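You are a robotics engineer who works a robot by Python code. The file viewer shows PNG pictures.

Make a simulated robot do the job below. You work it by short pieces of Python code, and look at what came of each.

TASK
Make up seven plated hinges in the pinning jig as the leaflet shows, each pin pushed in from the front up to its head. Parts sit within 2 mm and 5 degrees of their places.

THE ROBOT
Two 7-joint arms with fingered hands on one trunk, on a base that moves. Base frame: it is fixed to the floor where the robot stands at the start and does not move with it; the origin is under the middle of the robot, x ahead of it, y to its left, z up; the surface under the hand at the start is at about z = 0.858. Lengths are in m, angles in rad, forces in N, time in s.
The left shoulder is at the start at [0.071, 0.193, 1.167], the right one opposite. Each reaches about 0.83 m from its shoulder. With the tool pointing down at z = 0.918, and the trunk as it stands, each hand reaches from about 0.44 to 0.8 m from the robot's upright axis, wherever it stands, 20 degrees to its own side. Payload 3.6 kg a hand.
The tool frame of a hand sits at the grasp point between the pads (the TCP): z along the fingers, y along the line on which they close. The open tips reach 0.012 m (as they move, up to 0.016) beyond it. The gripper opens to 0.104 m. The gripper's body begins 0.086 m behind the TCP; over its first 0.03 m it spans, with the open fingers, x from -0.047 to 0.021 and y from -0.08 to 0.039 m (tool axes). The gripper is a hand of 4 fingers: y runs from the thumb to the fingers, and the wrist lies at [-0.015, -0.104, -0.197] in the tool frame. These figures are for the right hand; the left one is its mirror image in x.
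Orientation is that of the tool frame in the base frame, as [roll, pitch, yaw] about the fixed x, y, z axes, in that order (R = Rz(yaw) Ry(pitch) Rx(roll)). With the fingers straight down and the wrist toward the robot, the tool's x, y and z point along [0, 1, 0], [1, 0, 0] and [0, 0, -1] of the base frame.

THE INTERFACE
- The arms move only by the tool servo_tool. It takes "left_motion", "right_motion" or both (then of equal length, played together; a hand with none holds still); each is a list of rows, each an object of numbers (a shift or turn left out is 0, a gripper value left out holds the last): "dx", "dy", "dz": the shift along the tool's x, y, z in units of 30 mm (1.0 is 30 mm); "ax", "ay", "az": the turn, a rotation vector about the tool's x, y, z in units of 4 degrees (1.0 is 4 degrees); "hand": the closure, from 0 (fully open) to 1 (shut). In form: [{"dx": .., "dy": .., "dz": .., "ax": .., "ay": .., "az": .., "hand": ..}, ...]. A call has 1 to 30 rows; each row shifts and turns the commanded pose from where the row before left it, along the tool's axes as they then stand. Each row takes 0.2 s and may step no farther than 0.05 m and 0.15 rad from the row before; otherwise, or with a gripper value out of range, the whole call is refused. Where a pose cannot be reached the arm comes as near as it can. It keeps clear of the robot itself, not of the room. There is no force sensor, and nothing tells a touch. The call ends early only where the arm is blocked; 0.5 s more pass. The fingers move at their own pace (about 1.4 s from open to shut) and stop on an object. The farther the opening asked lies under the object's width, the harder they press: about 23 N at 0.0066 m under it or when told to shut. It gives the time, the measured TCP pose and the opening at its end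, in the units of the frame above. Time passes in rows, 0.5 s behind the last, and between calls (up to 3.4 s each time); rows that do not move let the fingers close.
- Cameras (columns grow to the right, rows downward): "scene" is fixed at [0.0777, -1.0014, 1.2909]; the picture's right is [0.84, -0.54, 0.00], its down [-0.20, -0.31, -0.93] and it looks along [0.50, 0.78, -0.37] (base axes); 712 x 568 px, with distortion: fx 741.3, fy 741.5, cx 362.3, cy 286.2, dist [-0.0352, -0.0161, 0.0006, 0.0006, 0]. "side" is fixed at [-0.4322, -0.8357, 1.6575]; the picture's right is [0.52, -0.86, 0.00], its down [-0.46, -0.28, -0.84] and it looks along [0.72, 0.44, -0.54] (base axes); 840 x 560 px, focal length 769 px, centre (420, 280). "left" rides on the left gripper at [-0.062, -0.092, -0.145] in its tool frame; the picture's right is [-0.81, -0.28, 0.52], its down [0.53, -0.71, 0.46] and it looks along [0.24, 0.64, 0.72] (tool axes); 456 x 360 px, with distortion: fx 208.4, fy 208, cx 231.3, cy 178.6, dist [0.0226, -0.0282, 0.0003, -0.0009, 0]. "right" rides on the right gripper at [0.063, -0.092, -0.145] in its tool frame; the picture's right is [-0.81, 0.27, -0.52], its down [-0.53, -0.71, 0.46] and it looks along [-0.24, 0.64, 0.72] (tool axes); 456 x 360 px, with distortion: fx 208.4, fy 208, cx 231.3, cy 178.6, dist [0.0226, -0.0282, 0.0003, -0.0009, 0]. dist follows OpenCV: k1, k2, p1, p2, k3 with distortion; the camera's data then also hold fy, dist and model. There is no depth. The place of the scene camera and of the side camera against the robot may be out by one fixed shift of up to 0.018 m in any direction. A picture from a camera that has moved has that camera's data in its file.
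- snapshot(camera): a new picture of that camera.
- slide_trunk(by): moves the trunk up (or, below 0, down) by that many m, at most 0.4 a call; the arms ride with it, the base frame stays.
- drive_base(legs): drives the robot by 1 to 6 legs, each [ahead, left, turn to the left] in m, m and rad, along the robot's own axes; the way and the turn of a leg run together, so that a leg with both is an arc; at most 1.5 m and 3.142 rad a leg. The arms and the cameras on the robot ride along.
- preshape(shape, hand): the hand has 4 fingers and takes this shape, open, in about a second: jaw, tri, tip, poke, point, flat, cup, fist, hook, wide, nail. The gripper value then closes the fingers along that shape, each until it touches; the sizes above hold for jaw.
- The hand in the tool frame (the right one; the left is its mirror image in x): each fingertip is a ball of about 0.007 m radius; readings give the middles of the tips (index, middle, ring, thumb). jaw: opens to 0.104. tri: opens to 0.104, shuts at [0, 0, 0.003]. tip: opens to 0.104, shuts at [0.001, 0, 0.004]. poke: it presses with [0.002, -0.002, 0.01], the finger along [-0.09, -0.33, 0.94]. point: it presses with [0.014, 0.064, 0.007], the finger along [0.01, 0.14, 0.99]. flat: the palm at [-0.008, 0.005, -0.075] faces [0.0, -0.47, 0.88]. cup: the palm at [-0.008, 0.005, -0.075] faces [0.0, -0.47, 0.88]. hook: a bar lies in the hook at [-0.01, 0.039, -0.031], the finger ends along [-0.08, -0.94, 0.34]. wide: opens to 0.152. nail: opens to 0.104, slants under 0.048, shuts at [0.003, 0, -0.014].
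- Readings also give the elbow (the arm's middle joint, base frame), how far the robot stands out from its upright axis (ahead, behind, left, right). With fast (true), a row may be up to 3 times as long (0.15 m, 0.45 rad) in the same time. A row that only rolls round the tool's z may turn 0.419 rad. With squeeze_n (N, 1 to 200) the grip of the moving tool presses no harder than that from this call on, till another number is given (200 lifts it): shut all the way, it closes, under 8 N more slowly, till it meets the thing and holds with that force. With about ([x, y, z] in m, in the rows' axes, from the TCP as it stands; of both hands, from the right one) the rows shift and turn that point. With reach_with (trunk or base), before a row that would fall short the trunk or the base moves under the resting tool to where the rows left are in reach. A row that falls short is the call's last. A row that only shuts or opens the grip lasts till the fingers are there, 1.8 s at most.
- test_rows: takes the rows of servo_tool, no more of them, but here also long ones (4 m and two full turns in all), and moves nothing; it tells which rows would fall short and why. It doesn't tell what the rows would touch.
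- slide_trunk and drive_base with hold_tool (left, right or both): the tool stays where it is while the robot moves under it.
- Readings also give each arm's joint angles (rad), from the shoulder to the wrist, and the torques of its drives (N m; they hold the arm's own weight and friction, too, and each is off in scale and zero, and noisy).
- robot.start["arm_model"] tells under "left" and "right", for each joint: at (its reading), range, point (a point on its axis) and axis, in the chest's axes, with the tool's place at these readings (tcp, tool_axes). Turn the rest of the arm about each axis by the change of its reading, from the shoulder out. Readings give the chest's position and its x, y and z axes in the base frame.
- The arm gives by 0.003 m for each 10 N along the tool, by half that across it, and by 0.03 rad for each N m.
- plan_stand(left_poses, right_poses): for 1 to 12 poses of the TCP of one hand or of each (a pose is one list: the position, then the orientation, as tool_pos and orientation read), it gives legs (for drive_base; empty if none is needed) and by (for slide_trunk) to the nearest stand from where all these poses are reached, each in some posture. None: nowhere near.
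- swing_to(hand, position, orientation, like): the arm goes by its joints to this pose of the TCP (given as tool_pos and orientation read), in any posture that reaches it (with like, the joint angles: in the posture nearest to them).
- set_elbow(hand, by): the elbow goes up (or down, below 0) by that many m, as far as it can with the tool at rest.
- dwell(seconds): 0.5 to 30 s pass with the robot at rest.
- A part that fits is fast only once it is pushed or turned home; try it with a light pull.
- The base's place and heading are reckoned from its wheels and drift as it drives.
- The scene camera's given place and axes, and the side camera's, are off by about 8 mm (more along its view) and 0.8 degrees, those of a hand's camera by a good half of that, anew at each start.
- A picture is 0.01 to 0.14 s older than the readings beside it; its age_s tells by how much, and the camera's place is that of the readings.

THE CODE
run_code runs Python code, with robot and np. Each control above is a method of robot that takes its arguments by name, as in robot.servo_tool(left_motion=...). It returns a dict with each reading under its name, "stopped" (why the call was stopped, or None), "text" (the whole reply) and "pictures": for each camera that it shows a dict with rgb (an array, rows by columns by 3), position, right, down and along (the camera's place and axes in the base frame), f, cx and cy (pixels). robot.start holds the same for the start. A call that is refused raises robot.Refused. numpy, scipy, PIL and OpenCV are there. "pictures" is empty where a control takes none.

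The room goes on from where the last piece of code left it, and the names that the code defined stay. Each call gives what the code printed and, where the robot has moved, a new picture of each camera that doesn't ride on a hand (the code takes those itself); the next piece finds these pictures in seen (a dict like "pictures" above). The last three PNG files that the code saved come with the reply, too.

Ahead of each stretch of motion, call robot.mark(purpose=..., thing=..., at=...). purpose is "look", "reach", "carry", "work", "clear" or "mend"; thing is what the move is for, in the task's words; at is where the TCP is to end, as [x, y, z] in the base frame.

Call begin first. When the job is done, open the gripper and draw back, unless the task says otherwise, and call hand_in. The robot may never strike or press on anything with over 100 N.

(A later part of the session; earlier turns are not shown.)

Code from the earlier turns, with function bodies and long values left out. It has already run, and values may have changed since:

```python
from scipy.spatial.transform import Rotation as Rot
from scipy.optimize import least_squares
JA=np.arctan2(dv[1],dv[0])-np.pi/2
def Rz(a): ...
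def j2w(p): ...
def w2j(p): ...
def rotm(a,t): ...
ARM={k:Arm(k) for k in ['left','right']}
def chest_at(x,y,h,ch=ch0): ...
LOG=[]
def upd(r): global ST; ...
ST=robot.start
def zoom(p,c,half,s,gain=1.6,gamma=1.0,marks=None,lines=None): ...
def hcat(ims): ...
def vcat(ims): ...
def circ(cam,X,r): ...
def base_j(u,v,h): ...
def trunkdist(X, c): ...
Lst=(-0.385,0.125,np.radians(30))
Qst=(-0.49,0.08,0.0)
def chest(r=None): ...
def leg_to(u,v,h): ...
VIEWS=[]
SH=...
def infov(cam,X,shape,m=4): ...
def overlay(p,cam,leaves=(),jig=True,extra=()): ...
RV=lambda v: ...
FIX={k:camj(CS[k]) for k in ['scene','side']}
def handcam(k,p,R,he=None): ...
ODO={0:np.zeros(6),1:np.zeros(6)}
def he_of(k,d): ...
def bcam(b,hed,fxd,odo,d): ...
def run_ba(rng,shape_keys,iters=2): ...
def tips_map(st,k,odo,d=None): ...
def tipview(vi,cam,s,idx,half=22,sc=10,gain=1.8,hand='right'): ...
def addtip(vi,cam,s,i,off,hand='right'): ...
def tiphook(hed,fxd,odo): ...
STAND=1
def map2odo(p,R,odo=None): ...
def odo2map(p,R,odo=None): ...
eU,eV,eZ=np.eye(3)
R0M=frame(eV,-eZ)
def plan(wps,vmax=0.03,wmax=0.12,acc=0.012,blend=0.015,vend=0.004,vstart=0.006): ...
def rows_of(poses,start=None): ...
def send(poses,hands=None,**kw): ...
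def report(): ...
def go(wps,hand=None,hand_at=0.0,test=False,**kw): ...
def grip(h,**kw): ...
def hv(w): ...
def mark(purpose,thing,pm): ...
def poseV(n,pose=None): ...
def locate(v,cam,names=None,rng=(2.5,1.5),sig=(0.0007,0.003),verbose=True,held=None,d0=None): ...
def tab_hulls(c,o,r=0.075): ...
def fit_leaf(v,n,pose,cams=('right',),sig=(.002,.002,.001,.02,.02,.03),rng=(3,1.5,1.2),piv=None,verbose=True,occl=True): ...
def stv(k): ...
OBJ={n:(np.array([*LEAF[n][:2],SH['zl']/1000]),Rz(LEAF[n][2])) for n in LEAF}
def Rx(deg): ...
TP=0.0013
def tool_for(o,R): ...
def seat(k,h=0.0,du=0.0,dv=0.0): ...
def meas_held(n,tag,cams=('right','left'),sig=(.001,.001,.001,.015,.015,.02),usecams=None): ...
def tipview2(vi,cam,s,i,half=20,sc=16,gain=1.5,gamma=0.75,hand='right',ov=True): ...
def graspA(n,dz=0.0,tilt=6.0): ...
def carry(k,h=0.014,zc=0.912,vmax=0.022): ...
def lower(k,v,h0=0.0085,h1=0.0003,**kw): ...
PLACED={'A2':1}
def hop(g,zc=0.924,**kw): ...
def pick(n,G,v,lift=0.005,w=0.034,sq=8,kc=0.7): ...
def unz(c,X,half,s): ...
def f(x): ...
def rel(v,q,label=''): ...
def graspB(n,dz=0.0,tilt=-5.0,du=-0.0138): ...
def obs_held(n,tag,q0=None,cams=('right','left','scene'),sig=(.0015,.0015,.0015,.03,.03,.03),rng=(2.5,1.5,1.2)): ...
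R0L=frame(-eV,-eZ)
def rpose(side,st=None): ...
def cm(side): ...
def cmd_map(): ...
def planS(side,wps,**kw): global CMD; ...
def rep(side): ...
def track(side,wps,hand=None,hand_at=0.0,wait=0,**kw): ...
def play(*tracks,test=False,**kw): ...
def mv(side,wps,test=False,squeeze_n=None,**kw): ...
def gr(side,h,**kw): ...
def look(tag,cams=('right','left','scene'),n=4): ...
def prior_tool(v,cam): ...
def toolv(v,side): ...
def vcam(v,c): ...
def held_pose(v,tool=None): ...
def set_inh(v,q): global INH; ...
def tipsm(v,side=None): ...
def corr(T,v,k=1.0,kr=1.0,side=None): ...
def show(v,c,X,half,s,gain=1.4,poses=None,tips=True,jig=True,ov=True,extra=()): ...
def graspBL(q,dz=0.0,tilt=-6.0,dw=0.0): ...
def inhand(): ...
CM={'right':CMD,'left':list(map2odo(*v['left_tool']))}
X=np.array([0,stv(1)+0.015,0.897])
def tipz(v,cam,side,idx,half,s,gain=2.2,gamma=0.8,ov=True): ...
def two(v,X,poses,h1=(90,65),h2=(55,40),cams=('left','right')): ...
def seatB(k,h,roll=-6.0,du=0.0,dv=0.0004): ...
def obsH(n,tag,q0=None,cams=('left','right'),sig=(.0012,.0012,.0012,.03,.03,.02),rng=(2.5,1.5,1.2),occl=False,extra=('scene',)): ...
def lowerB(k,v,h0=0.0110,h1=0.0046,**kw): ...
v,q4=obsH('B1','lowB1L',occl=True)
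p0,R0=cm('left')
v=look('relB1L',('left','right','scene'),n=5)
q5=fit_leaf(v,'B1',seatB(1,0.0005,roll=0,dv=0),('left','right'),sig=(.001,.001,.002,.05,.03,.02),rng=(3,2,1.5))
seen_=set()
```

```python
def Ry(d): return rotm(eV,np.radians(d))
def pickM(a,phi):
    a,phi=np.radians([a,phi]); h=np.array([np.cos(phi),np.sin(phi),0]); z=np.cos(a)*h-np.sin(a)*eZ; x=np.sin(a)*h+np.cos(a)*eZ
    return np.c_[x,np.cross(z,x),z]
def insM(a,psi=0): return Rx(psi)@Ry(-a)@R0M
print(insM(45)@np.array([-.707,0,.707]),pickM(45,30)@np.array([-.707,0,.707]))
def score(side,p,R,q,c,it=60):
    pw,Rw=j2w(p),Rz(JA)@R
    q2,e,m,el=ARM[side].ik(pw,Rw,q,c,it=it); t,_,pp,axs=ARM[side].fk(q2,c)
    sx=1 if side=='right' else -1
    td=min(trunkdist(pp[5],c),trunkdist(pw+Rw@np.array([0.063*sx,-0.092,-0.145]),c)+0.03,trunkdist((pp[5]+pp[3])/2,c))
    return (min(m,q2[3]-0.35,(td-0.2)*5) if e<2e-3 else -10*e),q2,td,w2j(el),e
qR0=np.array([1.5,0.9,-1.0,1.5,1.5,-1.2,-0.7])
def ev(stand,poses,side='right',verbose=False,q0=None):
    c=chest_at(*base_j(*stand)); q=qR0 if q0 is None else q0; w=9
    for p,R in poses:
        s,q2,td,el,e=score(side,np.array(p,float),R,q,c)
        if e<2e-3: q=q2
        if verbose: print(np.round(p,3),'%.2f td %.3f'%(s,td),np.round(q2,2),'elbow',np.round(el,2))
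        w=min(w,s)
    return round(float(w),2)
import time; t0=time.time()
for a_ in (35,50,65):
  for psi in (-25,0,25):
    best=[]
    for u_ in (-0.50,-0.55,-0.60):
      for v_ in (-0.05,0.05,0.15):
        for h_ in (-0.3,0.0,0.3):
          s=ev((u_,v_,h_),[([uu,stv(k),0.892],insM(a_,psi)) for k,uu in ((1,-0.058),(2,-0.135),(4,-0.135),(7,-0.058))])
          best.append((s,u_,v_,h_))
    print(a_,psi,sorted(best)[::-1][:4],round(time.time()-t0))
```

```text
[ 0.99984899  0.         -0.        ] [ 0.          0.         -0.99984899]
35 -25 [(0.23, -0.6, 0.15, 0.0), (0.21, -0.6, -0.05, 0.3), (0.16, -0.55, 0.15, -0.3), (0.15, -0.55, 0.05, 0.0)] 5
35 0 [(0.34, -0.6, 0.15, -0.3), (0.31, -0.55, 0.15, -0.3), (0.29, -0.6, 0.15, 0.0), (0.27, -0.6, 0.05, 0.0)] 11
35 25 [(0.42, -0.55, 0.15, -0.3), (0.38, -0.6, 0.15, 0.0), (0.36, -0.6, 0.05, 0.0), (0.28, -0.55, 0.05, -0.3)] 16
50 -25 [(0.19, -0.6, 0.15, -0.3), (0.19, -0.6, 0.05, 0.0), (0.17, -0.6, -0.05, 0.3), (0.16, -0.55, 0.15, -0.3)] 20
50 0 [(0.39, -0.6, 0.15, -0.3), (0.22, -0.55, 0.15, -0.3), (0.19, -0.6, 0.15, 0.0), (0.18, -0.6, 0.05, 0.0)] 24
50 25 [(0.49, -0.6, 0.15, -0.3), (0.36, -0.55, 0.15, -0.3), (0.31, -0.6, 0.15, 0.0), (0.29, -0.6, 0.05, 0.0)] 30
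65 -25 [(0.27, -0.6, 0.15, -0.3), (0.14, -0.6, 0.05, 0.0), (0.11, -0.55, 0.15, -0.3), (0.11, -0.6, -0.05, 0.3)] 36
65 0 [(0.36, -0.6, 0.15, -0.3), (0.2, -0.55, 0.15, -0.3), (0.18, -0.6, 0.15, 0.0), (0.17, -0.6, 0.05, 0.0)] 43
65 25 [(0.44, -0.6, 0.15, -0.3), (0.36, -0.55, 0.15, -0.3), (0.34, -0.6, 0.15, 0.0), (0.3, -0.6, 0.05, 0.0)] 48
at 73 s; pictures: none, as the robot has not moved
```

```python
t0=time.time()
for a_ in (35,50):
  out=[]
  for u_ in (-0.44,-0.48,-0.52,-0.56):
    for v_ in (-0.15,-0.05,0.05,0.15):
      for h_ in (-0.6,-0.3,0.0):
        st_=(u_,v_,h_)
        si=[ev(st_,[([uu,stv(k),0.892],insM(a_,20)) for uu in (-0.058,-0.13)]) for k in (1,2,4,7)]
        sp=[max(ev(st_,[([0.095+0.04*(i-1),-0.275,zz],pickM(a_,ph)) for zz in (0.913,)]) for ph in (10,45)) for i in (1,4,7)]
        out.append((min(si[1:]+sp),st_,si,sp))
  for o in sorted(out)[::-1][:8]: print(a_,o)
  print(' first:',[(min(o[2][0],o[3][0]),o[1]) for o in sorted(out,key=lambda o:-min(o[2][0],o[3][0]))[:5]],round(time.time()-t0))
```

```text
35 (0.1, (-0.44, -0.05, -0.3), [0.02, 0.13, 0.1, 0.21], [0.5, 0.74, 0.18])
35 (0.03, (-0.48, -0.05, 0.0), [0.27, 0.29, 0.03, 0.19], [0.44, 0.93, 0.44])
35 (0.02, (-0.44, 0.05, -0.3), [0.11, 0.08, 0.03, 0.47], [0.63, 0.93, 0.02])
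35 (0.01, (-0.48, -0.15, 0.0), [-0.34, 0.23, 0.21, 0.01], [0.4, 0.76, 0.49])
35 (-0.07, (-0.52, -0.15, 0.0), [-0.47, 0.25, 0.31, 0.13], [0.55, 0.73, -0.07])
35 (-0.13, (-0.52, -0.05, 0.0), [0.29, 0.46, 0.14, 0.29], [0.58, 0.95, -0.13])
35 (-0.14, (-0.44, -0.15, -0.3), [-2.07, -0.14, 0.07, 0.06], [0.48, 0.56, 0.23])
35 (-0.18, (-0.44, 0.15, -0.3), [0.09, 0.07, 0.1, 0.58], [0.87, 0.73, -0.18])
 first: [(0.57, (-0.56, 0.05, 0.0)), (0.52, (-0.56, 0.15, -0.3)), (0.45, (-0.52, 0.05, 0.0)), (0.44, (-0.52, 0.15, -0.3)), (0.35, (-0.56, 0.15, 0.0))] 30
50 (0.02, (-0.48, -0.05, 0.0), [0.23, 0.2, 0.02, 0.14], [0.44, 0.93, 0.31])
50 (-0.02, (-0.44, -0.05, -0.3), [-0.07, 0.01, 0.07, 0.16], [0.51, 0.75, -0.02])
50 (-0.11, (-0.44, -0.15, -0.3), [-2.02, -0.11, -0.04, 0.01], [0.52, 0.56, -0.03])
50 (-0.12, (-0.48, -0.15, 0.0), [-0.62, 0.2, 0.14, -0.12], [0.43, 0.78, 0.33])
50 (-0.19, (-0.48, 0.15, 0.0), [0.13, -0.07, 0.03, -0.07], [0.79, 0.82, -0.19])
50 (-0.2, (-0.44, 0.05, -0.3), [0.01, -0.03, -0.03, 0.41], [0.62, 0.91, -0.2])
50 (-0.3, (-0.44, -0.05, 0.0), [0.13, 0.04, -0.3, 0.08], [0.29, 0.77, 0.71])
50 (-0.3, (-0.52, -0.15, 0.0), [-0.69, 0.21, 0.3, 0.07], [0.59, 0.77, -0.3])
 first: [(0.52, (-0.56, 0.05, 0.0)), (0.5, (-0.56, 0.15, -0.3)), (0.35, (-0.52, 0.05, 0.0)), (0.32, (-0.52, 0.15, -0.3)), (0.31, (-0.56, 0.15, 0.0))] 56
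at 73 s; pictures: none, as the robot has not moved
```

```python
print([(i,w.get('tag'),round(w['st']['time_s'],1),round(w['st']['right_grip_width']*1000,1),[c for c in('left','right','scene','side') if c in w]) for i,w in enumerate(VIEWS)])
w=[w for w in VIEWS if w['st']['right_grip_width']<0.005 and 'right' in w][0]
c0=handcam('right',np.zeros(3),np.eye(3)); L=[]
for a_,col in ((20,(255,255,0)),(35,(255,0,0)),(50,(0,255,0)),(65,(0,255,255))):
    d=np.array([-np.cos(np.radians(a_)),0,np.sin(np.radians(a_))]); P0=np.array([0.0003,-0.0004,0.0035])
    L.append((c0.proj(P0+d*np.linspace(-0.052,0.053,20)[:,None]),col))
zoom(w['right'],(228,180),(228,180),3,1.4,lines=L).save('a.png')
vs=VIEWS[-7] if 'side' in VIEWS[-7] else [w for w in VIEWS if 'side' in w][-1]
X=np.array([0.215,-0.275,0.93])
vcat([zoom(vs['scene'],FIX['scene'].proj(X),(160,90),4.5,1.4),zoom(vs['side'],FIX['side'].proj(X),(80,70),7,1.4)]).save('b.png')
```

```text
[(0, 'start', 0.0, 103.6, ['left', 'right', 'scene', 'side']), (1, 'nail', 2.4, 49.0, ['right', 'scene', 'side']), (2, 'base', 4.0, 48.1, ['left', 'right', 'scene', 'side']), (3, 'park', 7.3, 93.8, ['left', 'right', 'scene', 'side']), (4, 'hoverA1', 10.8, 101.3, ['left', 'right', 'scene', 'side']), (5, 'preA1', 12.3, 47.5, ['left', 'right', 'scene']), (6, 'atA1', 13.1, 51.1, ['right']), (7, 'gripA1', 14.2, 37.3, ['left', 'right']), (8, 'hovJ1', 16.9, 0.0, ['left', 'right', 'scene']), (9, 'preA2', 20.4, 49.7, ['left', 'right', 'scene']), (10, 'gripA2', 22.5, 35.1, ['left', 'right']), (11, 'liftA2', 23.3, 36.0, ['left', 'right']), (12, 'liftA2b', 24.3, 36.0, ['left', 'right']), (13, 'hovJ1', 27.2, 37.3, ['left', 'right']), (14, 'inJ1', 28.3, 36.2, ['left', 'right']), (15, 'preB1', 33.0, 50.0, ['left', 'right', 'scene']), (16, 'gripB1', 35.1, 38.2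, ['left', 'right']), (17, 'liftB1', 36.0, 31.8, ['left', 'right', 'scene']), (18, 'liftB1b', 36.9, 36.3, ['left', 'right', 'scene']), (19, 'atB1', 38.5, 48.7, ['right']), (20, 'gripB1', 39.8, 36.3, ['left', 'right', 'scene']), (21, 'liftB1', 40.7, 36.6, ['left', 'right', 'scene']), (22, 'preB1', 46.5, 54.8, ['left', 'right', 'scene']), (23, 'gripB1', 48.6, 36.2, ['left', 'right']), (24, 'liftB1', 49.5, 36.2, ['left', 'right', 'scene']), (25, 'liftB1c', 49.5, 36.2, ['left', 'right', 'scene']), (26, 'hovJ1B', 53.5, 32.5, ['left', 'right']), (27, 'afterdrop', 53.5, 32.5, ['left', 'right', 'scene']), (28, 'atB1m', 55.3, 47.9, ['left', 'right', 'scene']), (29, 'gripB1m', 56.8, 41.0, ['left', 'right', 'scene']), (30, 'hovB1m', 58.0, 37.4, ['left', 'right', 'scene']), (31, 'nailB1', 63.7, 36.5, ['left', 'right', 'scene']), (32, 'ctx2', 63.7, 36.5, ['left', 'right', 'scene', 'side']), (33, 'preB1L', 67.7, 36.7, ['left', 'right', 'scene']), (34, 'gripB1L', 69.8, 36.7, ['left', 'right', 'scene']), (35, 'hoverB1L', 70.7, 36.7, ['left', 'right', 'scene']), (36, 'lowB1L', 71.6, 36.7, ['left', 'right', 'scene']), (37, 'relB1L', 73.0, 36.7, ['left', 'right', 'scene'])]
at 73 s; pictures: a.png, b.png
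```

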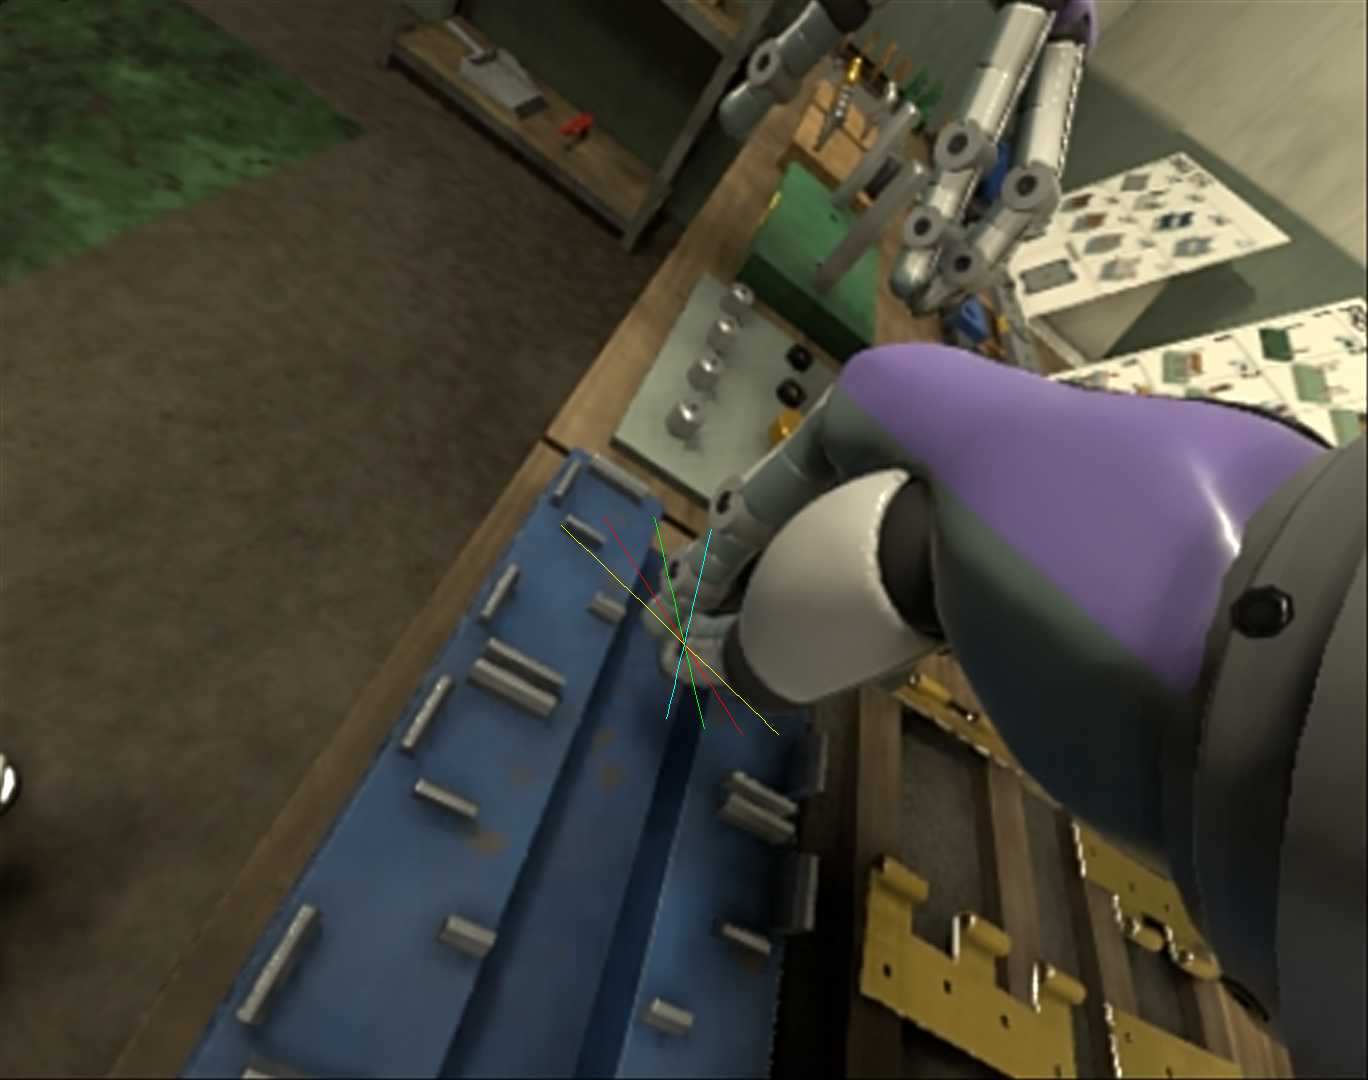

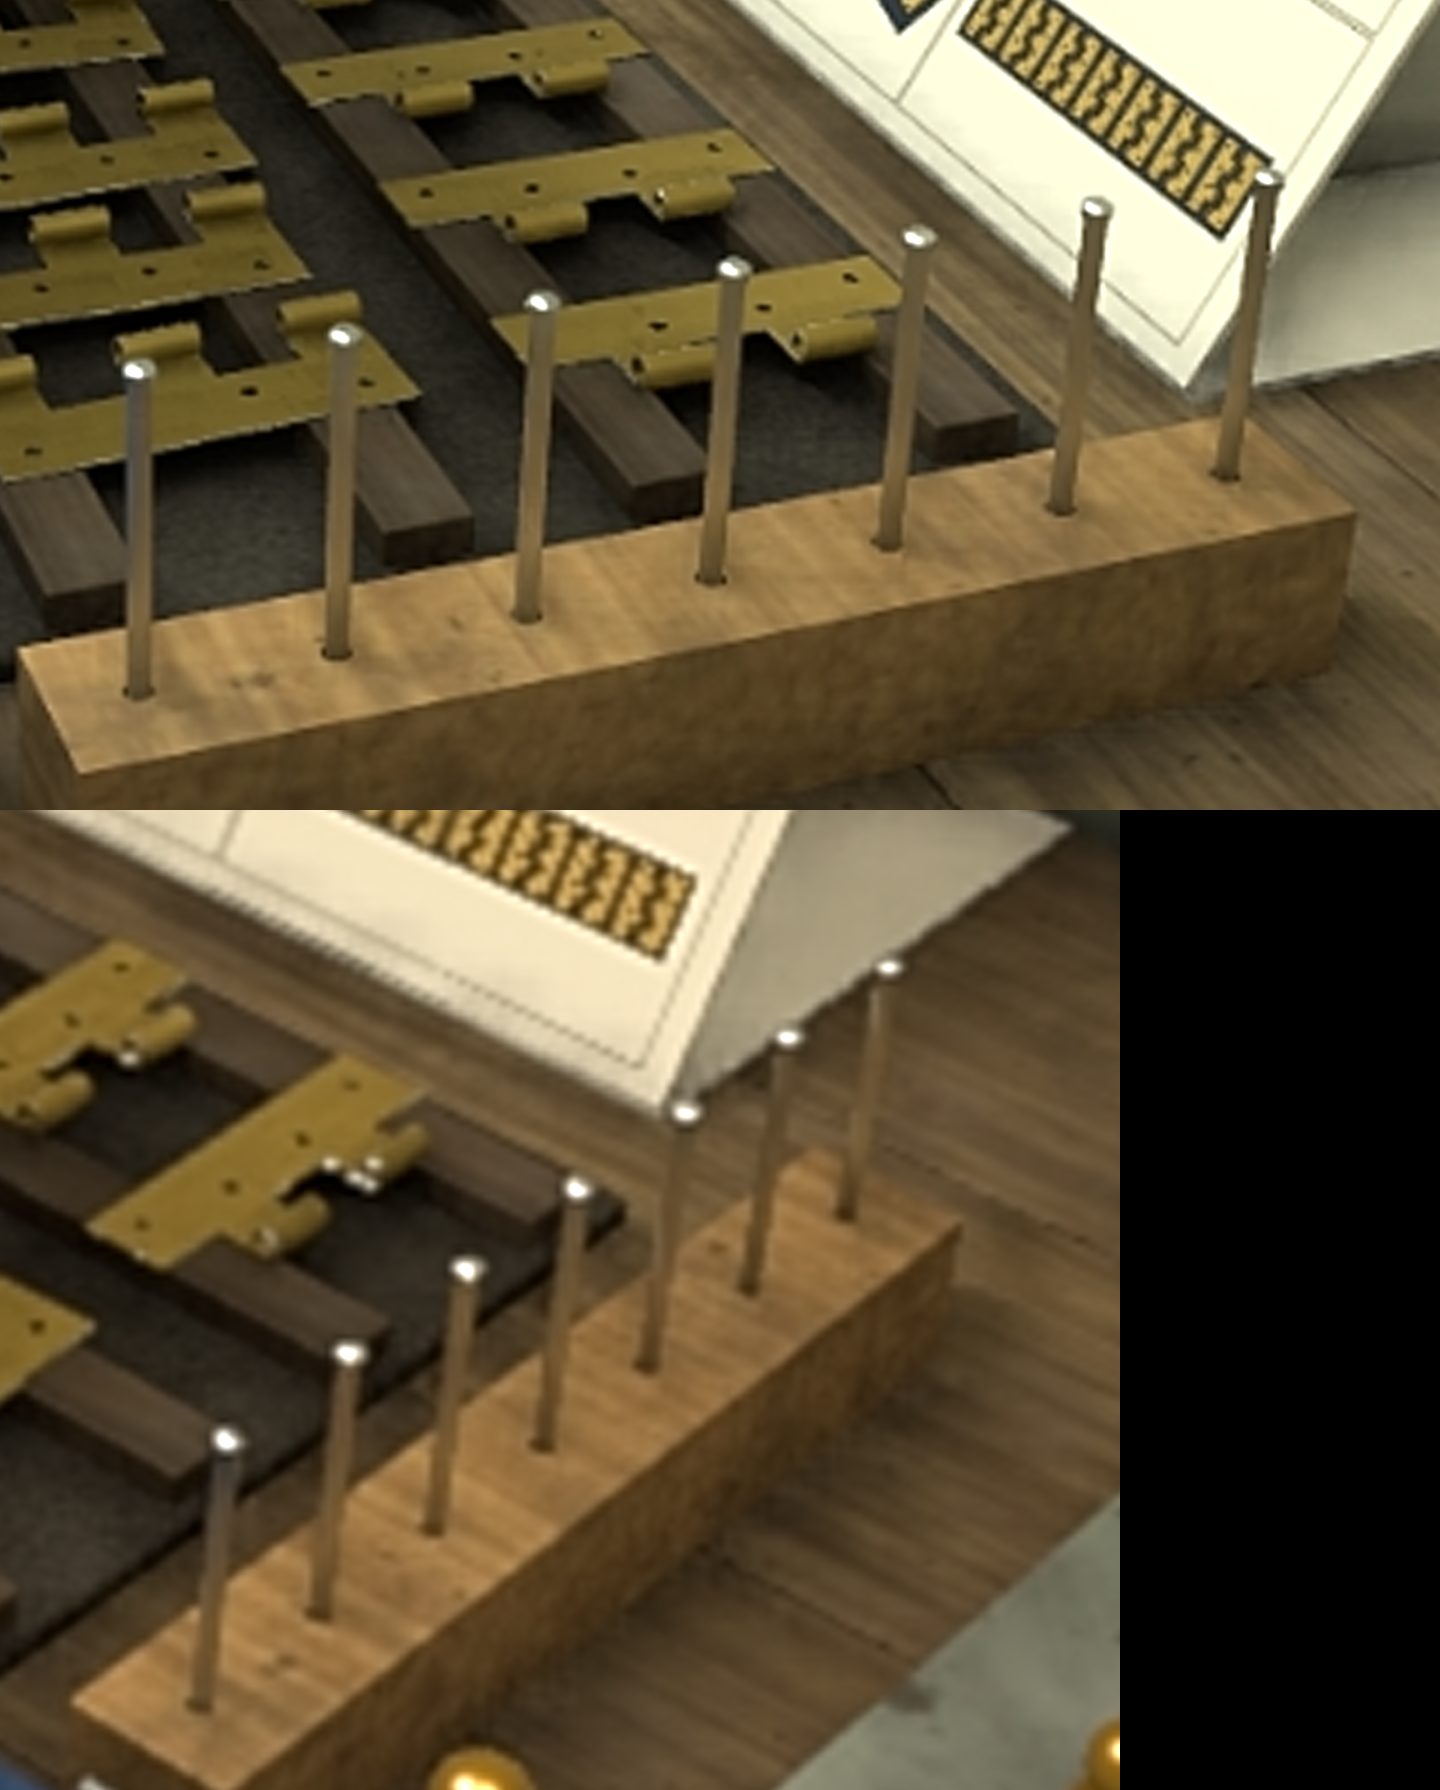

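```python
us_=unz(FIX['scene'],X,(160,90),4.5); ud_=unz(FIX['side'],X,(80,70),7)
hs=[(138,371),(344,335),(541,302),(734,269),(918,237),(1096,208),(1267,179)]; bs=[(138,692),(337,654),(527,617),(711,579),(886,544),(1061,510),(1226,475)]
hd=[(226,1440),(349,1353),(467,1269),(577,1188),(685,1112),(788,1038),(888,968)]; bd=[(201,1705),(319,1614),(433,1529),(543,1445),(647,1366),(749,1290),(847,1215)]
def tri2(obs,x0):
    r=least_squares(lambda x:np.concatenate([c.proj(x)-m for c,m in obs]),x0,x_scale=1e-3); return r.x,np.abs(r.fun).max()
PH=[];PB=[]
for i in range(7):
    h,e1=tri2([(FIX['scene'],us_(*hs[i])),(FIX['side'],ud_(hd[i][0],hd[i][1]-810))],X); b,e2=tri2([(FIX['scene'],us_(*bs[i])),(FIX['side'],ud_(bd[i][0],bd[i][1]-810))],X)
    PH.append(h);PB.append(b); print(i+1,np.round(h*1000,1),round(e1,2),np.round(b*1000,1),round(e2,2))
cs=[((19,650),(75,1700)),((1355,512),(962,1222)),((1243,418),(818,1150))]
for a1,a2 in cs: print(tri2([(FIX['scene'],us_(*a1)),(FIX['side'],ud_(a2[0],a2[1]-810))],X))
print(FIX['scene'].onz(us_(79,773),0.892))
```

```text
1 [  95.1 -275.2  959.9] 0.15 [  95.2 -275.8  889.9] 0.06
2 [ 135.2 -275.4  960.2] 0.32 [ 135.9 -275.2  889.3] 0.14
3 [ 174.8 -275.9  960.6] 0.18 [ 175.8 -275.3  889.3] 0.05
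4 [ 215.8 -274.8  959.9] 0.28 [ 215.8 -275.5  889.8] 0.04
5 [ 255.6 -275.1  960.2] 0.41 [ 255.2 -275.6  890. ] 0.08
6 [ 296.  -274.8  959.7] 0.33 [ 296.3 -275.3  889.4] 0.08
7 [ 335.7 -275.1  959.8] 0.38 [ 335.9 -275.7  890.2] 0.05
(array([ 0.07716139, -0.25712902,  0.89056281]), np.float64(0.1251772607648718))
(array([ 0.35330516, -0.29542743,  0.88982039]), np.float64(0.19311614225887297))
(array([ 0.35405541, -0.25623296,  0.88909278]), np.float64(0.16177025069868023))
[ 0.07652382 -0.29798599  0.892     ]
at 73 s; pictures: none, as the robot has not moved
```

```python
Q1=(-0.545,0.05,0.0)
print(ev(Q1,[([0.095,-0.275,z],pickM(45,30)) for z in (0.91,0.96)]+[([u_,stv(1),0.892],insM(45,0)) for u_ in (-0.135,-0.056)],verbose=True))
CAML=lambda k:(np.array([0.035,stv(k)+0.023,0.922]),Rx(-15)@R0L)
print(ev(Q1,[CAML(1)],side='left',verbose=True,q0=np.array(ST['left_joint angles'])))
p0,R0=cm('left')
mark('clear','two-knuckle leaf',p0+[0,0.004,0.045])
mv('left',[(p0+[0,0.004,0.045],R0)],vmax=0.025)
mark('reach','hinge pin',[0.095,-0.2755,0.91])
upd(robot.preshape(shape='tip',hand='right'))
def rebase(stand,**kw):
    global STAND
    b0=np.array(ST['robot x, y, heading']); old={s:(CM[s][0].copy(),CM[s][1].copy()) for s in CM}
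    r=upd(robot.drive_base(legs=leg_to(*stand),**kw)); b1=np.array(ST['robot x, y, heading'])
    ODO[STAND+1]=ODO[STAND].copy(); STAND+=1; Rd=Rz(b1[2]-b0[2])
    for s in CM:
        if kw.get('hold_tool') not in (s,'both'):
            CM[s][0],CM[s][1]=Rd@(old[s][0]-np.r_[b0[:2],0])+np.r_[b1[:2],0],Rd@old[s][1]
        rep(s)
    print('base',np.round(w2j(np.r_[b1[:2],0]),3),np.round(np.degrees(b1[2]-JA),2))
rebase(Q1)
v=look('Q1',('right','left','scene','side'),n=5)
locate(v,'right',rng=(8,4,2.5,1.5),sig=(0.005,0.01)); locate(v,'left',rng=(8,4,2.5,1.5),sig=(0.005,0.01))
def full(v,c,s=2):
    cc=vcam(v,c); L=overlay(v[c],cc,[(n[0],poseV(n)) for n in OBJ]); h,w=v[c]['rgb'].shape[:2]
    return zoom(v[c],(w/2,h/2),(w/2,h/2),s,1.4,lines=L)
hcat([full(v,'left'),full(v,'right')]).save('a.png')
```

```text
[ 0.095 -0.275  0.91 ] 0.74 td 0.481 [ 0.94  0.79 -0.39  1.78  0.26 -1.13  1.81] elbow [-0.35 -0.36  0.97]
[ 0.095 -0.275  0.96 ] 0.68 td 0.475 [ 1.01  0.79 -0.33  1.83  0.32 -1.25  1.74] elbow [-0.34 -0.36  0.98]
[-0.135  0.262  0.892] 0.43 td 0.286 [ 1.47  0.03 -1.53  1.94  0.19 -1.27  0.02] elbow [-0.21 -0.12  0.99]
[-0.056  0.262  0.892] 0.45 td 0.336 [ 1.53  0.05 -1.45  1.72  0.32 -1.06 -0.11] elbow [-0.2  -0.13  1.01]
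0.43
[0.035 0.285 0.922] 0.44 td 0.553 [ 1.63  0.71 -0.91  0.9   1.99 -1.57 -1.47] elbow [-0.24  0.43  1.08]
0.44
left t 74.3 tcp [ -2.6 284.2 936.6] meas-cmd mm [-0.8  0.1 -1.8] mrad [4.4 0.1 1.3] width 47.6 elbow [-0.24  0.54  1.04]
   q [1.56, 0.42, -1.07, 1.68, 1.82, -1.37, -0.98] tips [[-9.3, 31.1, 4.3], [8.1, 30.6, 3.7], [0.2, -31.8, 2.5]]
right t 77.4 tcp [-186.5 -166.4  945.1] meas-cmd mm [-0.9 -4.5  0. ] mrad [-0.7 -0.3  2.6] width 100.3 elbow [-0.44 -0.45  1.16]
   q [1.4, 1.55, -1.0, 2.37, 1.68, -0.89, -0.3] tips [[0.1, 57.8, 1.9], [-8.1, -4.1, -46.7], [-0.3, -59.9, 0.2]]
left t 77.4 tcp [-133.1   -7.5  936.2] meas-cmd mm [ 0.7 -5.6 -2.3] mrad [ 6.4 -3.6 -0.7] width 47.6 elbow [-0.2   0.34  1.04]
   q [1.56, 0.42, -1.07, 1.68, 1.82, -1.37, -0.97] tips [[-9.3, 31.1, 4.3], [8.1, 30.6, 3.7], [0.2, -31.8, 2.5]]
base [-0.545  0.055  0.   ] -0.47
right seen-prior mm [ 3.28 -0.89 -1.24] mrad [ 0.2 -0.2 10.9] sd [0.55 0.68 0.85 2.33 3.54 2.85] n 424 0 rms 0.72
left seen-prior mm [ 1.44 -1.34 -1.18] mrad [ 8.8 -2.3 12.2] sd [0.44 0.69 0.95 3.27 3.03 1.29] n 369 45 rms 0.70
at 77 s; pictures: scene, side, a.png
```

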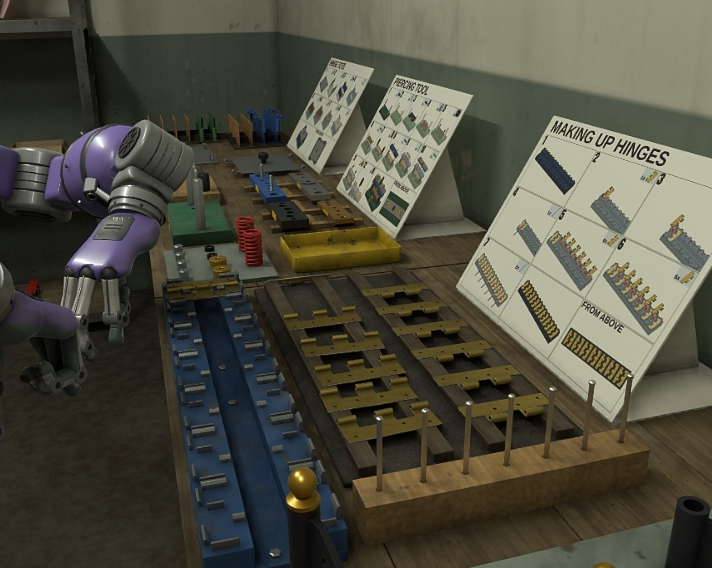

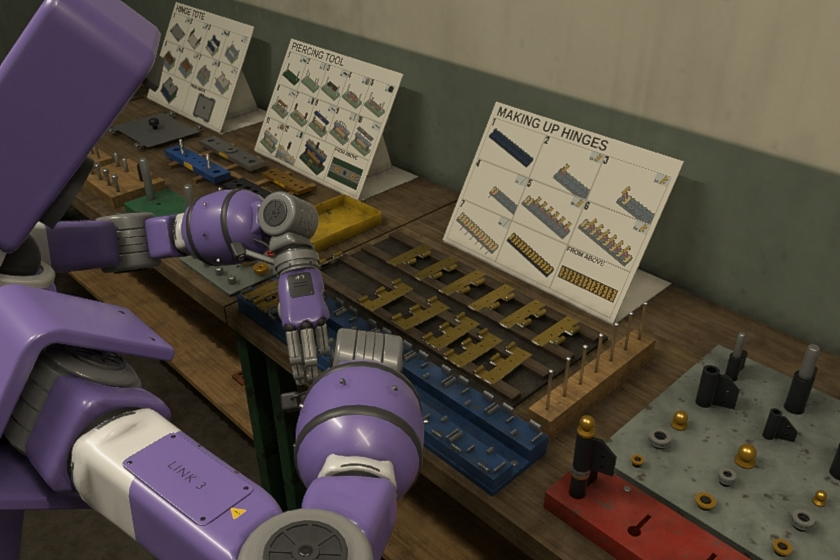

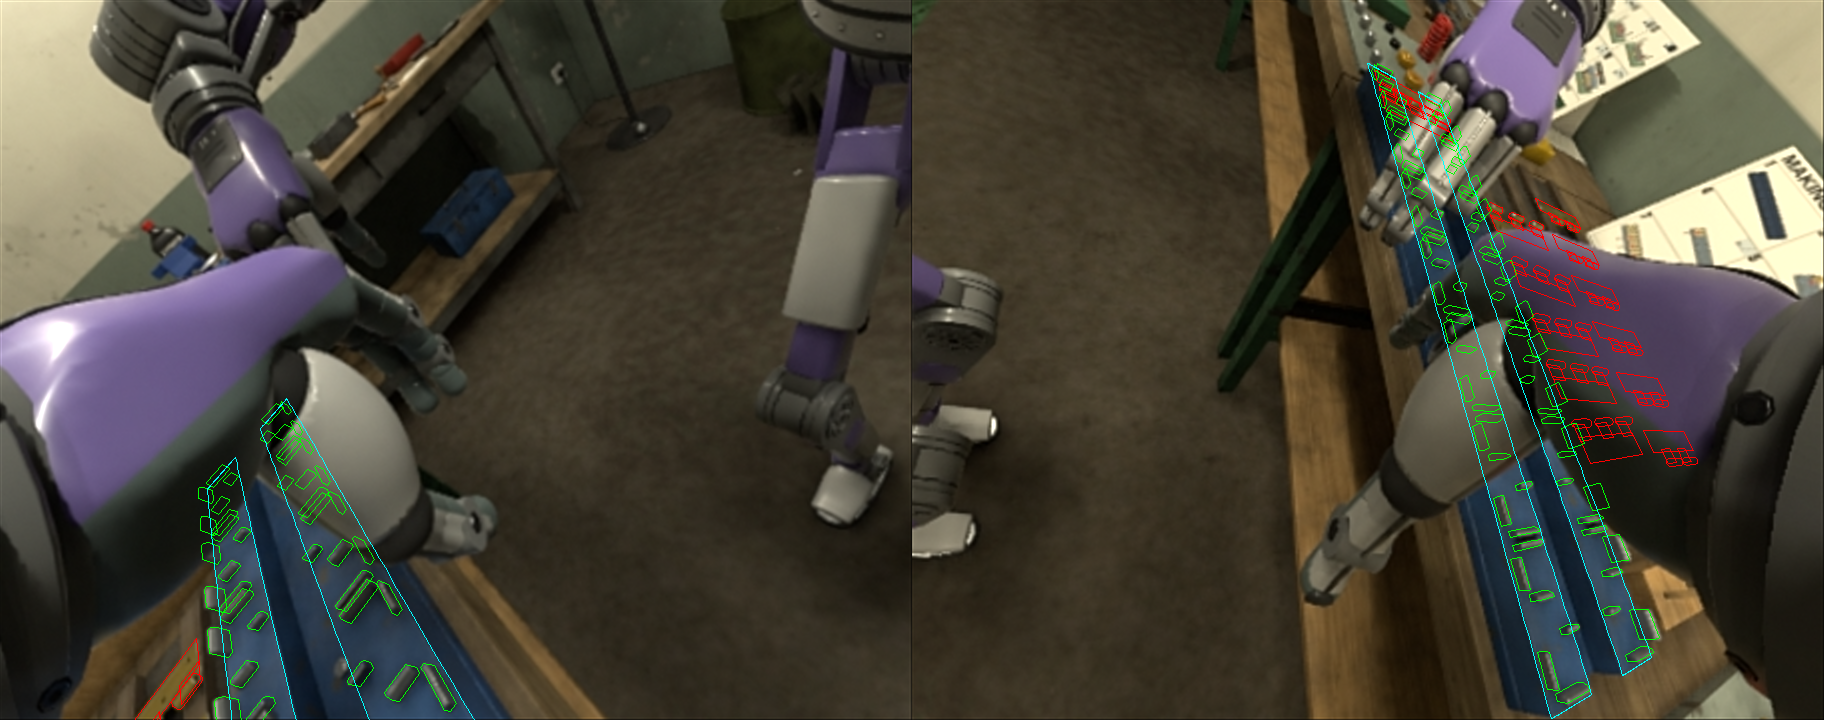

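```python
def absorb(v,side,kp=1.0,kr=1.0):
    p,R=cm(side); d=v[side+'_d']; kr=np.ones(3)*kr
    CM[side][0],CM[side][1]=map2odo(p+kp*d[:3],RV(kr*d[3:])@R)
absorb(v,'right',0.9,[0.3,0.3,0.9]); absorb(v,'left',0.9,[0.6,0.3,0.9])
PIN={i+1:dict(head=np.array([0.0953+0.04008*i,-0.2753,0.9607]),foot=np.array([0.0954+0.04008*i,-0.2755,0.8898])) for i in range(7)}
for i in range(7): PIN[i+1]['head'][:2]=PH[i][:2]; PIN[i+1]['foot'][:2]=(PB[i][:2]+PIN[i+1]['foot'][:2])/2
PC=np.array([0.0003,-0.0004,0.0035]); ZCOM=0.9103; AP=45.0
def pin_at(i,z): P=PIN[i]; return P['foot']+(P['head']-P['foot'])*(z-P['foot'][2])/(P['head'][2]-P['foot'][2])
def graspP(i,phi,z=None):
    R=pickM(AP,phi); return pin_at(i,z or ZCOM)-R@PC,R
GP=graspP(1,30); pr,Rr_=cm('right'); pl,Rl=cm('left')
print(np.degrees(Rot.from_matrix(Rr_.T@GP[1]).as_rotvec()))
hz=np.array([np.cos(np.radians(30)),np.sin(np.radians(30)),0])
wR=[(GP[0]-0.075*hz+[0,0,0.065],GP[1]),(GP[0]-0.016*hz+[0,0,0.002],GP[1])]
tR=track('right',wR,hand=hv(0.018),hand_at=0.1,vmax=0.04,wmax=0.14,blend=0.02)
tL=track('left',[(np.array([0.035,0.25,0.945]),CAML(1)[1]),CAML(1)],vmax=0.04,blend=0.015)
r=play(tR,tL,test=True); print(r['text'][:900])
def simpath(side,poses,every=2,q=None):
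    q=np.array(ST[side+'_joint angles']) if q is None else q; c=chest()
    for i,(p,R) in enumerate(poses):
        q,e,m,el=ARM[side].ik(p,R,q,c,it=25,center=0.1)
        if i%every==0 or i==len(poses)-1:
            pm,Rm=odo2map(p,R); print(i,'tcp',np.round(pm*1000).astype(int),'wrist',np.round((pm+Rm@[-0.015*(1 if side=='right' else -1),-0.104,-0.197])*1000).astype(int),'elbow',np.round(w2j(el)*1000).astype(int),'m %.2f e %.4f'%(m,e),np.round(q,2))
    return q
simpath('right',tR[1]);
```

```text
[-46.68327411  26.9820985  112.71452041]
21 rows: every row is in reach
every row is in reach
left fingertips at the last pose, as now bent (base frame): [[0.437, -0.033, 0.926], [0.453, -0.037, 0.926], [0.483, 0.009, 0.975], [0.461, 0.024, 0.911]]
right fingertips at the last pose, as now bent (base frame): [[0.364, -0.622, 0.913], [0.309, -0.572, 0.942], [0.291, -0.574, 0.936], [0.332, -0.508, 0.914]]
0 tcp [-179 -166  945] wrist [-221 -265 1140] elbow [-442 -453 1157] m 0.16 e 0.0000 [ 1.4   1.54 -1.    2.35  1.67 -0.88 -0.28]
2 tcp [-159 -180  948] wrist [-221 -287 1134] elbow [-455 -455 1167] m 0.20 e 0.0000 [ 1.37  1.6  -1.01  2.31  1.68 -0.75 -0.18]
4 tcp [-131 -200  952] wrist [-221 -309 1125] elbow [-466 -455 1175] m 0.25 e 0.0000 [ 1.35  1.65 -1.03  2.26  1.62 -0.59  0.04]
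6 tcp [-104 -219  956] wrist [-221 -322 1116] elbow [-471 -455 1179] m 0.28 e 0.0000 [ 1.32  1.67 -1.05  2.23  1.45 -0.47  0.39]
8 tcp [ -77 -239  961] wrist [-219 -328 1109] elbow [-470 -455 1177] m 0.31 e 0.0000 [ 1.32  1.66 -1.07  2.2   1.12 -0.42  0.9 ]
10 tcp [ -50 -258  965] wrist [-212 -326 1104] elbow [-463 -455 1169] m 0.33 e 0.0000 [ 1.36  1.63 -1.11  2.18  0.8  -0.49  1.42]
12 tcp [ -23 -278  969] wrist [-199 -320 1101] elbow [-449 -454 1158] m 0.36 e 0.0000 [ 1.37  1.57 -1.11  2.15  0.61 -0.63  1.8 ]
14 tcp [   4 -297  974] wrist [-179 -310 1102] elbow [-428 -451 1143] m 0.41 e 0.0000 [ 1.38  1.48 -1.07  2.11  0.54 -0.82  2.06]
16 tcp [  36 -310  968] wrist [-146 -295 1097] elbow [-395 -441 1117] m 0.50 e 0.0000 [ 1.37  1.34 -1.02  2.01  0.5  -1.01  2.23]
18 tcp [  66 -293  931] wrist [-116 -278 1060] elbow [-365 -423 1082] m 0.63 e 0.0000 [ 1.32  1.19 -1.    1.89  0.4  -1.01  2.23]
20 tcp [  79 -285  915] wrist [-103 -270 1043] elbow [-354 -412 1063] m 0.69 e 0.0000 [ 1.27  1.11 -0.96  1.82  0.36 -1.    2.21]
at 77 s; pictures: scene, side
```

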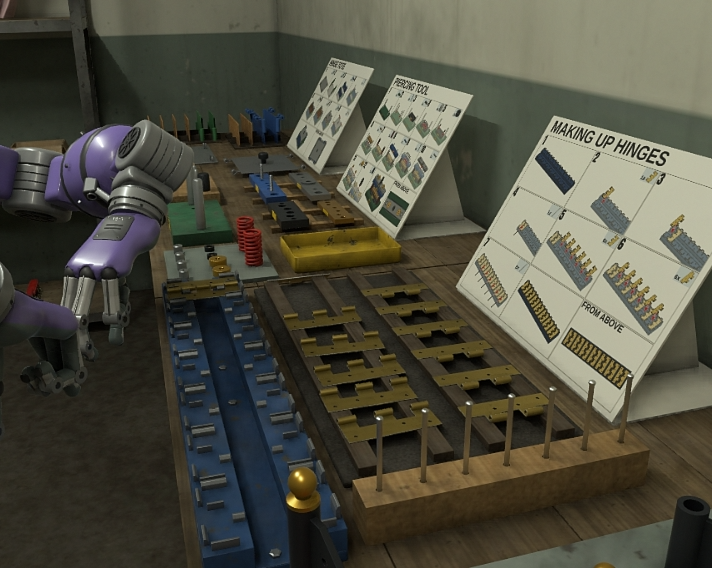

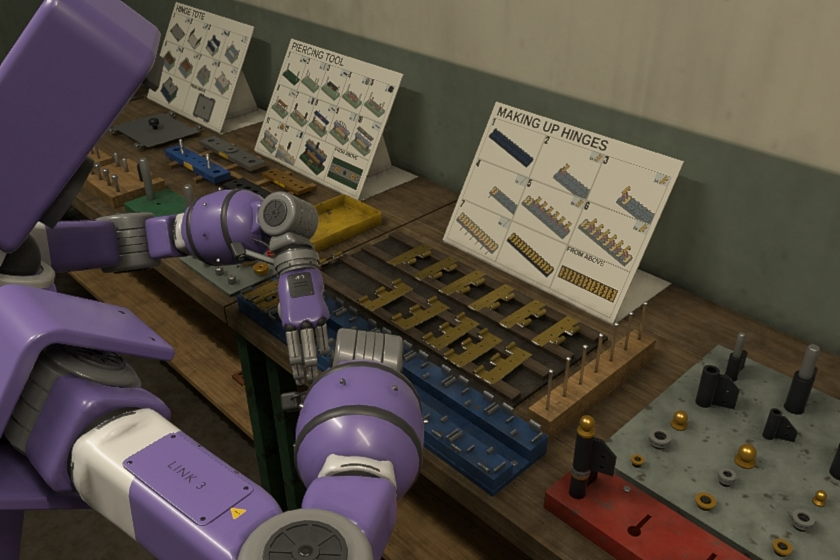

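```python
PHI=12; GP=graspP(1,PHI); hz=np.array([np.cos(np.radians(PHI)),np.sin(np.radians(PHI)),0])
wR=[(GP[0]-0.07*hz+[0,0.015,0.045],GP[1]),(GP[0]-0.014*hz+[0,0,0.001],GP[1])]
tR=track('right',wR,hand=hv(0.018),hand_at=0.1,vmax=0.04,wmax=0.145,blend=0.02)
r=play(tR,tL,test=True)
HB=np.array([[x,y,z] for x in(-0.047,-0.012,0.024) for y,z in((0.06,0.0),(0.06,-0.04),(0.055,-0.09),(0.039,-0.129),(-0.02,-0.182),(-0.08,-0.1))])
def postgap(poses):
    d=9
    for p,R in poses:
        pm,Rm=odo2map(p,R); Xs=HB@Rm.T+pm
        for c_,top in (((0.005,-0.395),1.015),((0.035,-0.395),0.975)):
            d=min(d,np.hypot(np.linalg.norm(Xs[:,:2]-c_,axis=1),np.maximum(Xs[:,2]-top,0)).min()-0.012)
    return d
print('post gap',postgap(tR[1]))
if 'every row' in r['text'] and postgap(tR[1])>0.02:
    play(tR,tL)
    v=look('prePin1',('right','left','scene','side'),n=6); locate(v,'left',rng=(4,2.5,1.5),sig=(0.002,0.005))
    def pinlines(c,head,d,L=0.1025,r=0.0023,col=(255,0,0),s0=0.002):
        S=head+d*np.linspace(s0,L,12)[:,None]; n=np.cross(d,S-c.C); n/=np.linalg.norm(n,axis=1)[:,None]
        return [(c.proj(S+r*n),col),(c.proj(S-r*n),col),(circ(c,head+d*0.001,0.00315),col)]
    def pinov(c,ids=range(1,8)):
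        L=[]
        for i in ids:
            if i in PIN:
                d=PIN[i]['foot']-PIN[i]['head']; l=np.linalg.norm(d)
                if infov(c,PIN[i]['head'],(int(2*c.cy),int(2*c.cx)),-40): L+=pinlines(c,PIN[i]['head'],d/l,l)
        B=np.array([[0.0768,-0.2956],[0.3537,-0.2956],[0.3537,-0.2565],[0.0768,-0.2565],[0.0768,-0.2956]])
        for a1,a2 in zip(B[:-1],B[1:]):
            Xs=np.c_[a1+(a2-a1)*np.linspace(0,1,30)[:,None],np.full(30,0.8898)]; Xs=Xs[infov(c,Xs,(int(2*c.cy),int(2*c.cx)),-10)]
            if len(Xs)>1: L.append((c.proj(Xs),(0,255,255)))
        return L
    c=vcam(v,'right'); zoom(v['right'],(228,180),(228,180),3,1.4,lines=pinov(c)).save('a.png'); full(v,'left').save('b.png')
```

```text
23 rows: every row is in reach
post gap 0.030729040975094383
right t 82.4 tcp [  75.2 -284.2  913.7] meas-cmd mm [-3.8 -4.8  0.1] mrad [-0.9 -4.5 -6.1] width 16.7 elbow [-0.32 -0.4   1.07]
   q [1.48, 1.02, -1.22, 1.85, 0.27, -1.38, 2.56] tips [[-0.3, 15.7, 3.7], [-8.1, -4.1, -46.7], [-0.1, -17.6, 2.9]]
left t 82.4 tcp [ 36.3 278.1 921.9] meas-cmd mm [ 1.3 -6.6 -0.1] mrad [ -2.9  -1.6 -14.9] width 47.6 elbow [-0.24  0.43  1.07]
   q [1.61, 0.71, -0.86, 0.93, 1.96, -1.57, -1.46] tips [[-9.3, 31.1, 4.3], [8.1, 30.6, 3.7], [0.2, -31.8, 2.5]]
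left seen-prior mm [-0.97  0.3  -0.14] mrad [ 2.4 -2.2 -3.9] sd [0.13 0.22 0.31 1.6  0.99 0.85] n 434 291 rms 0.88
at 82 s; pictures: scene, side, a.png, b.png
```

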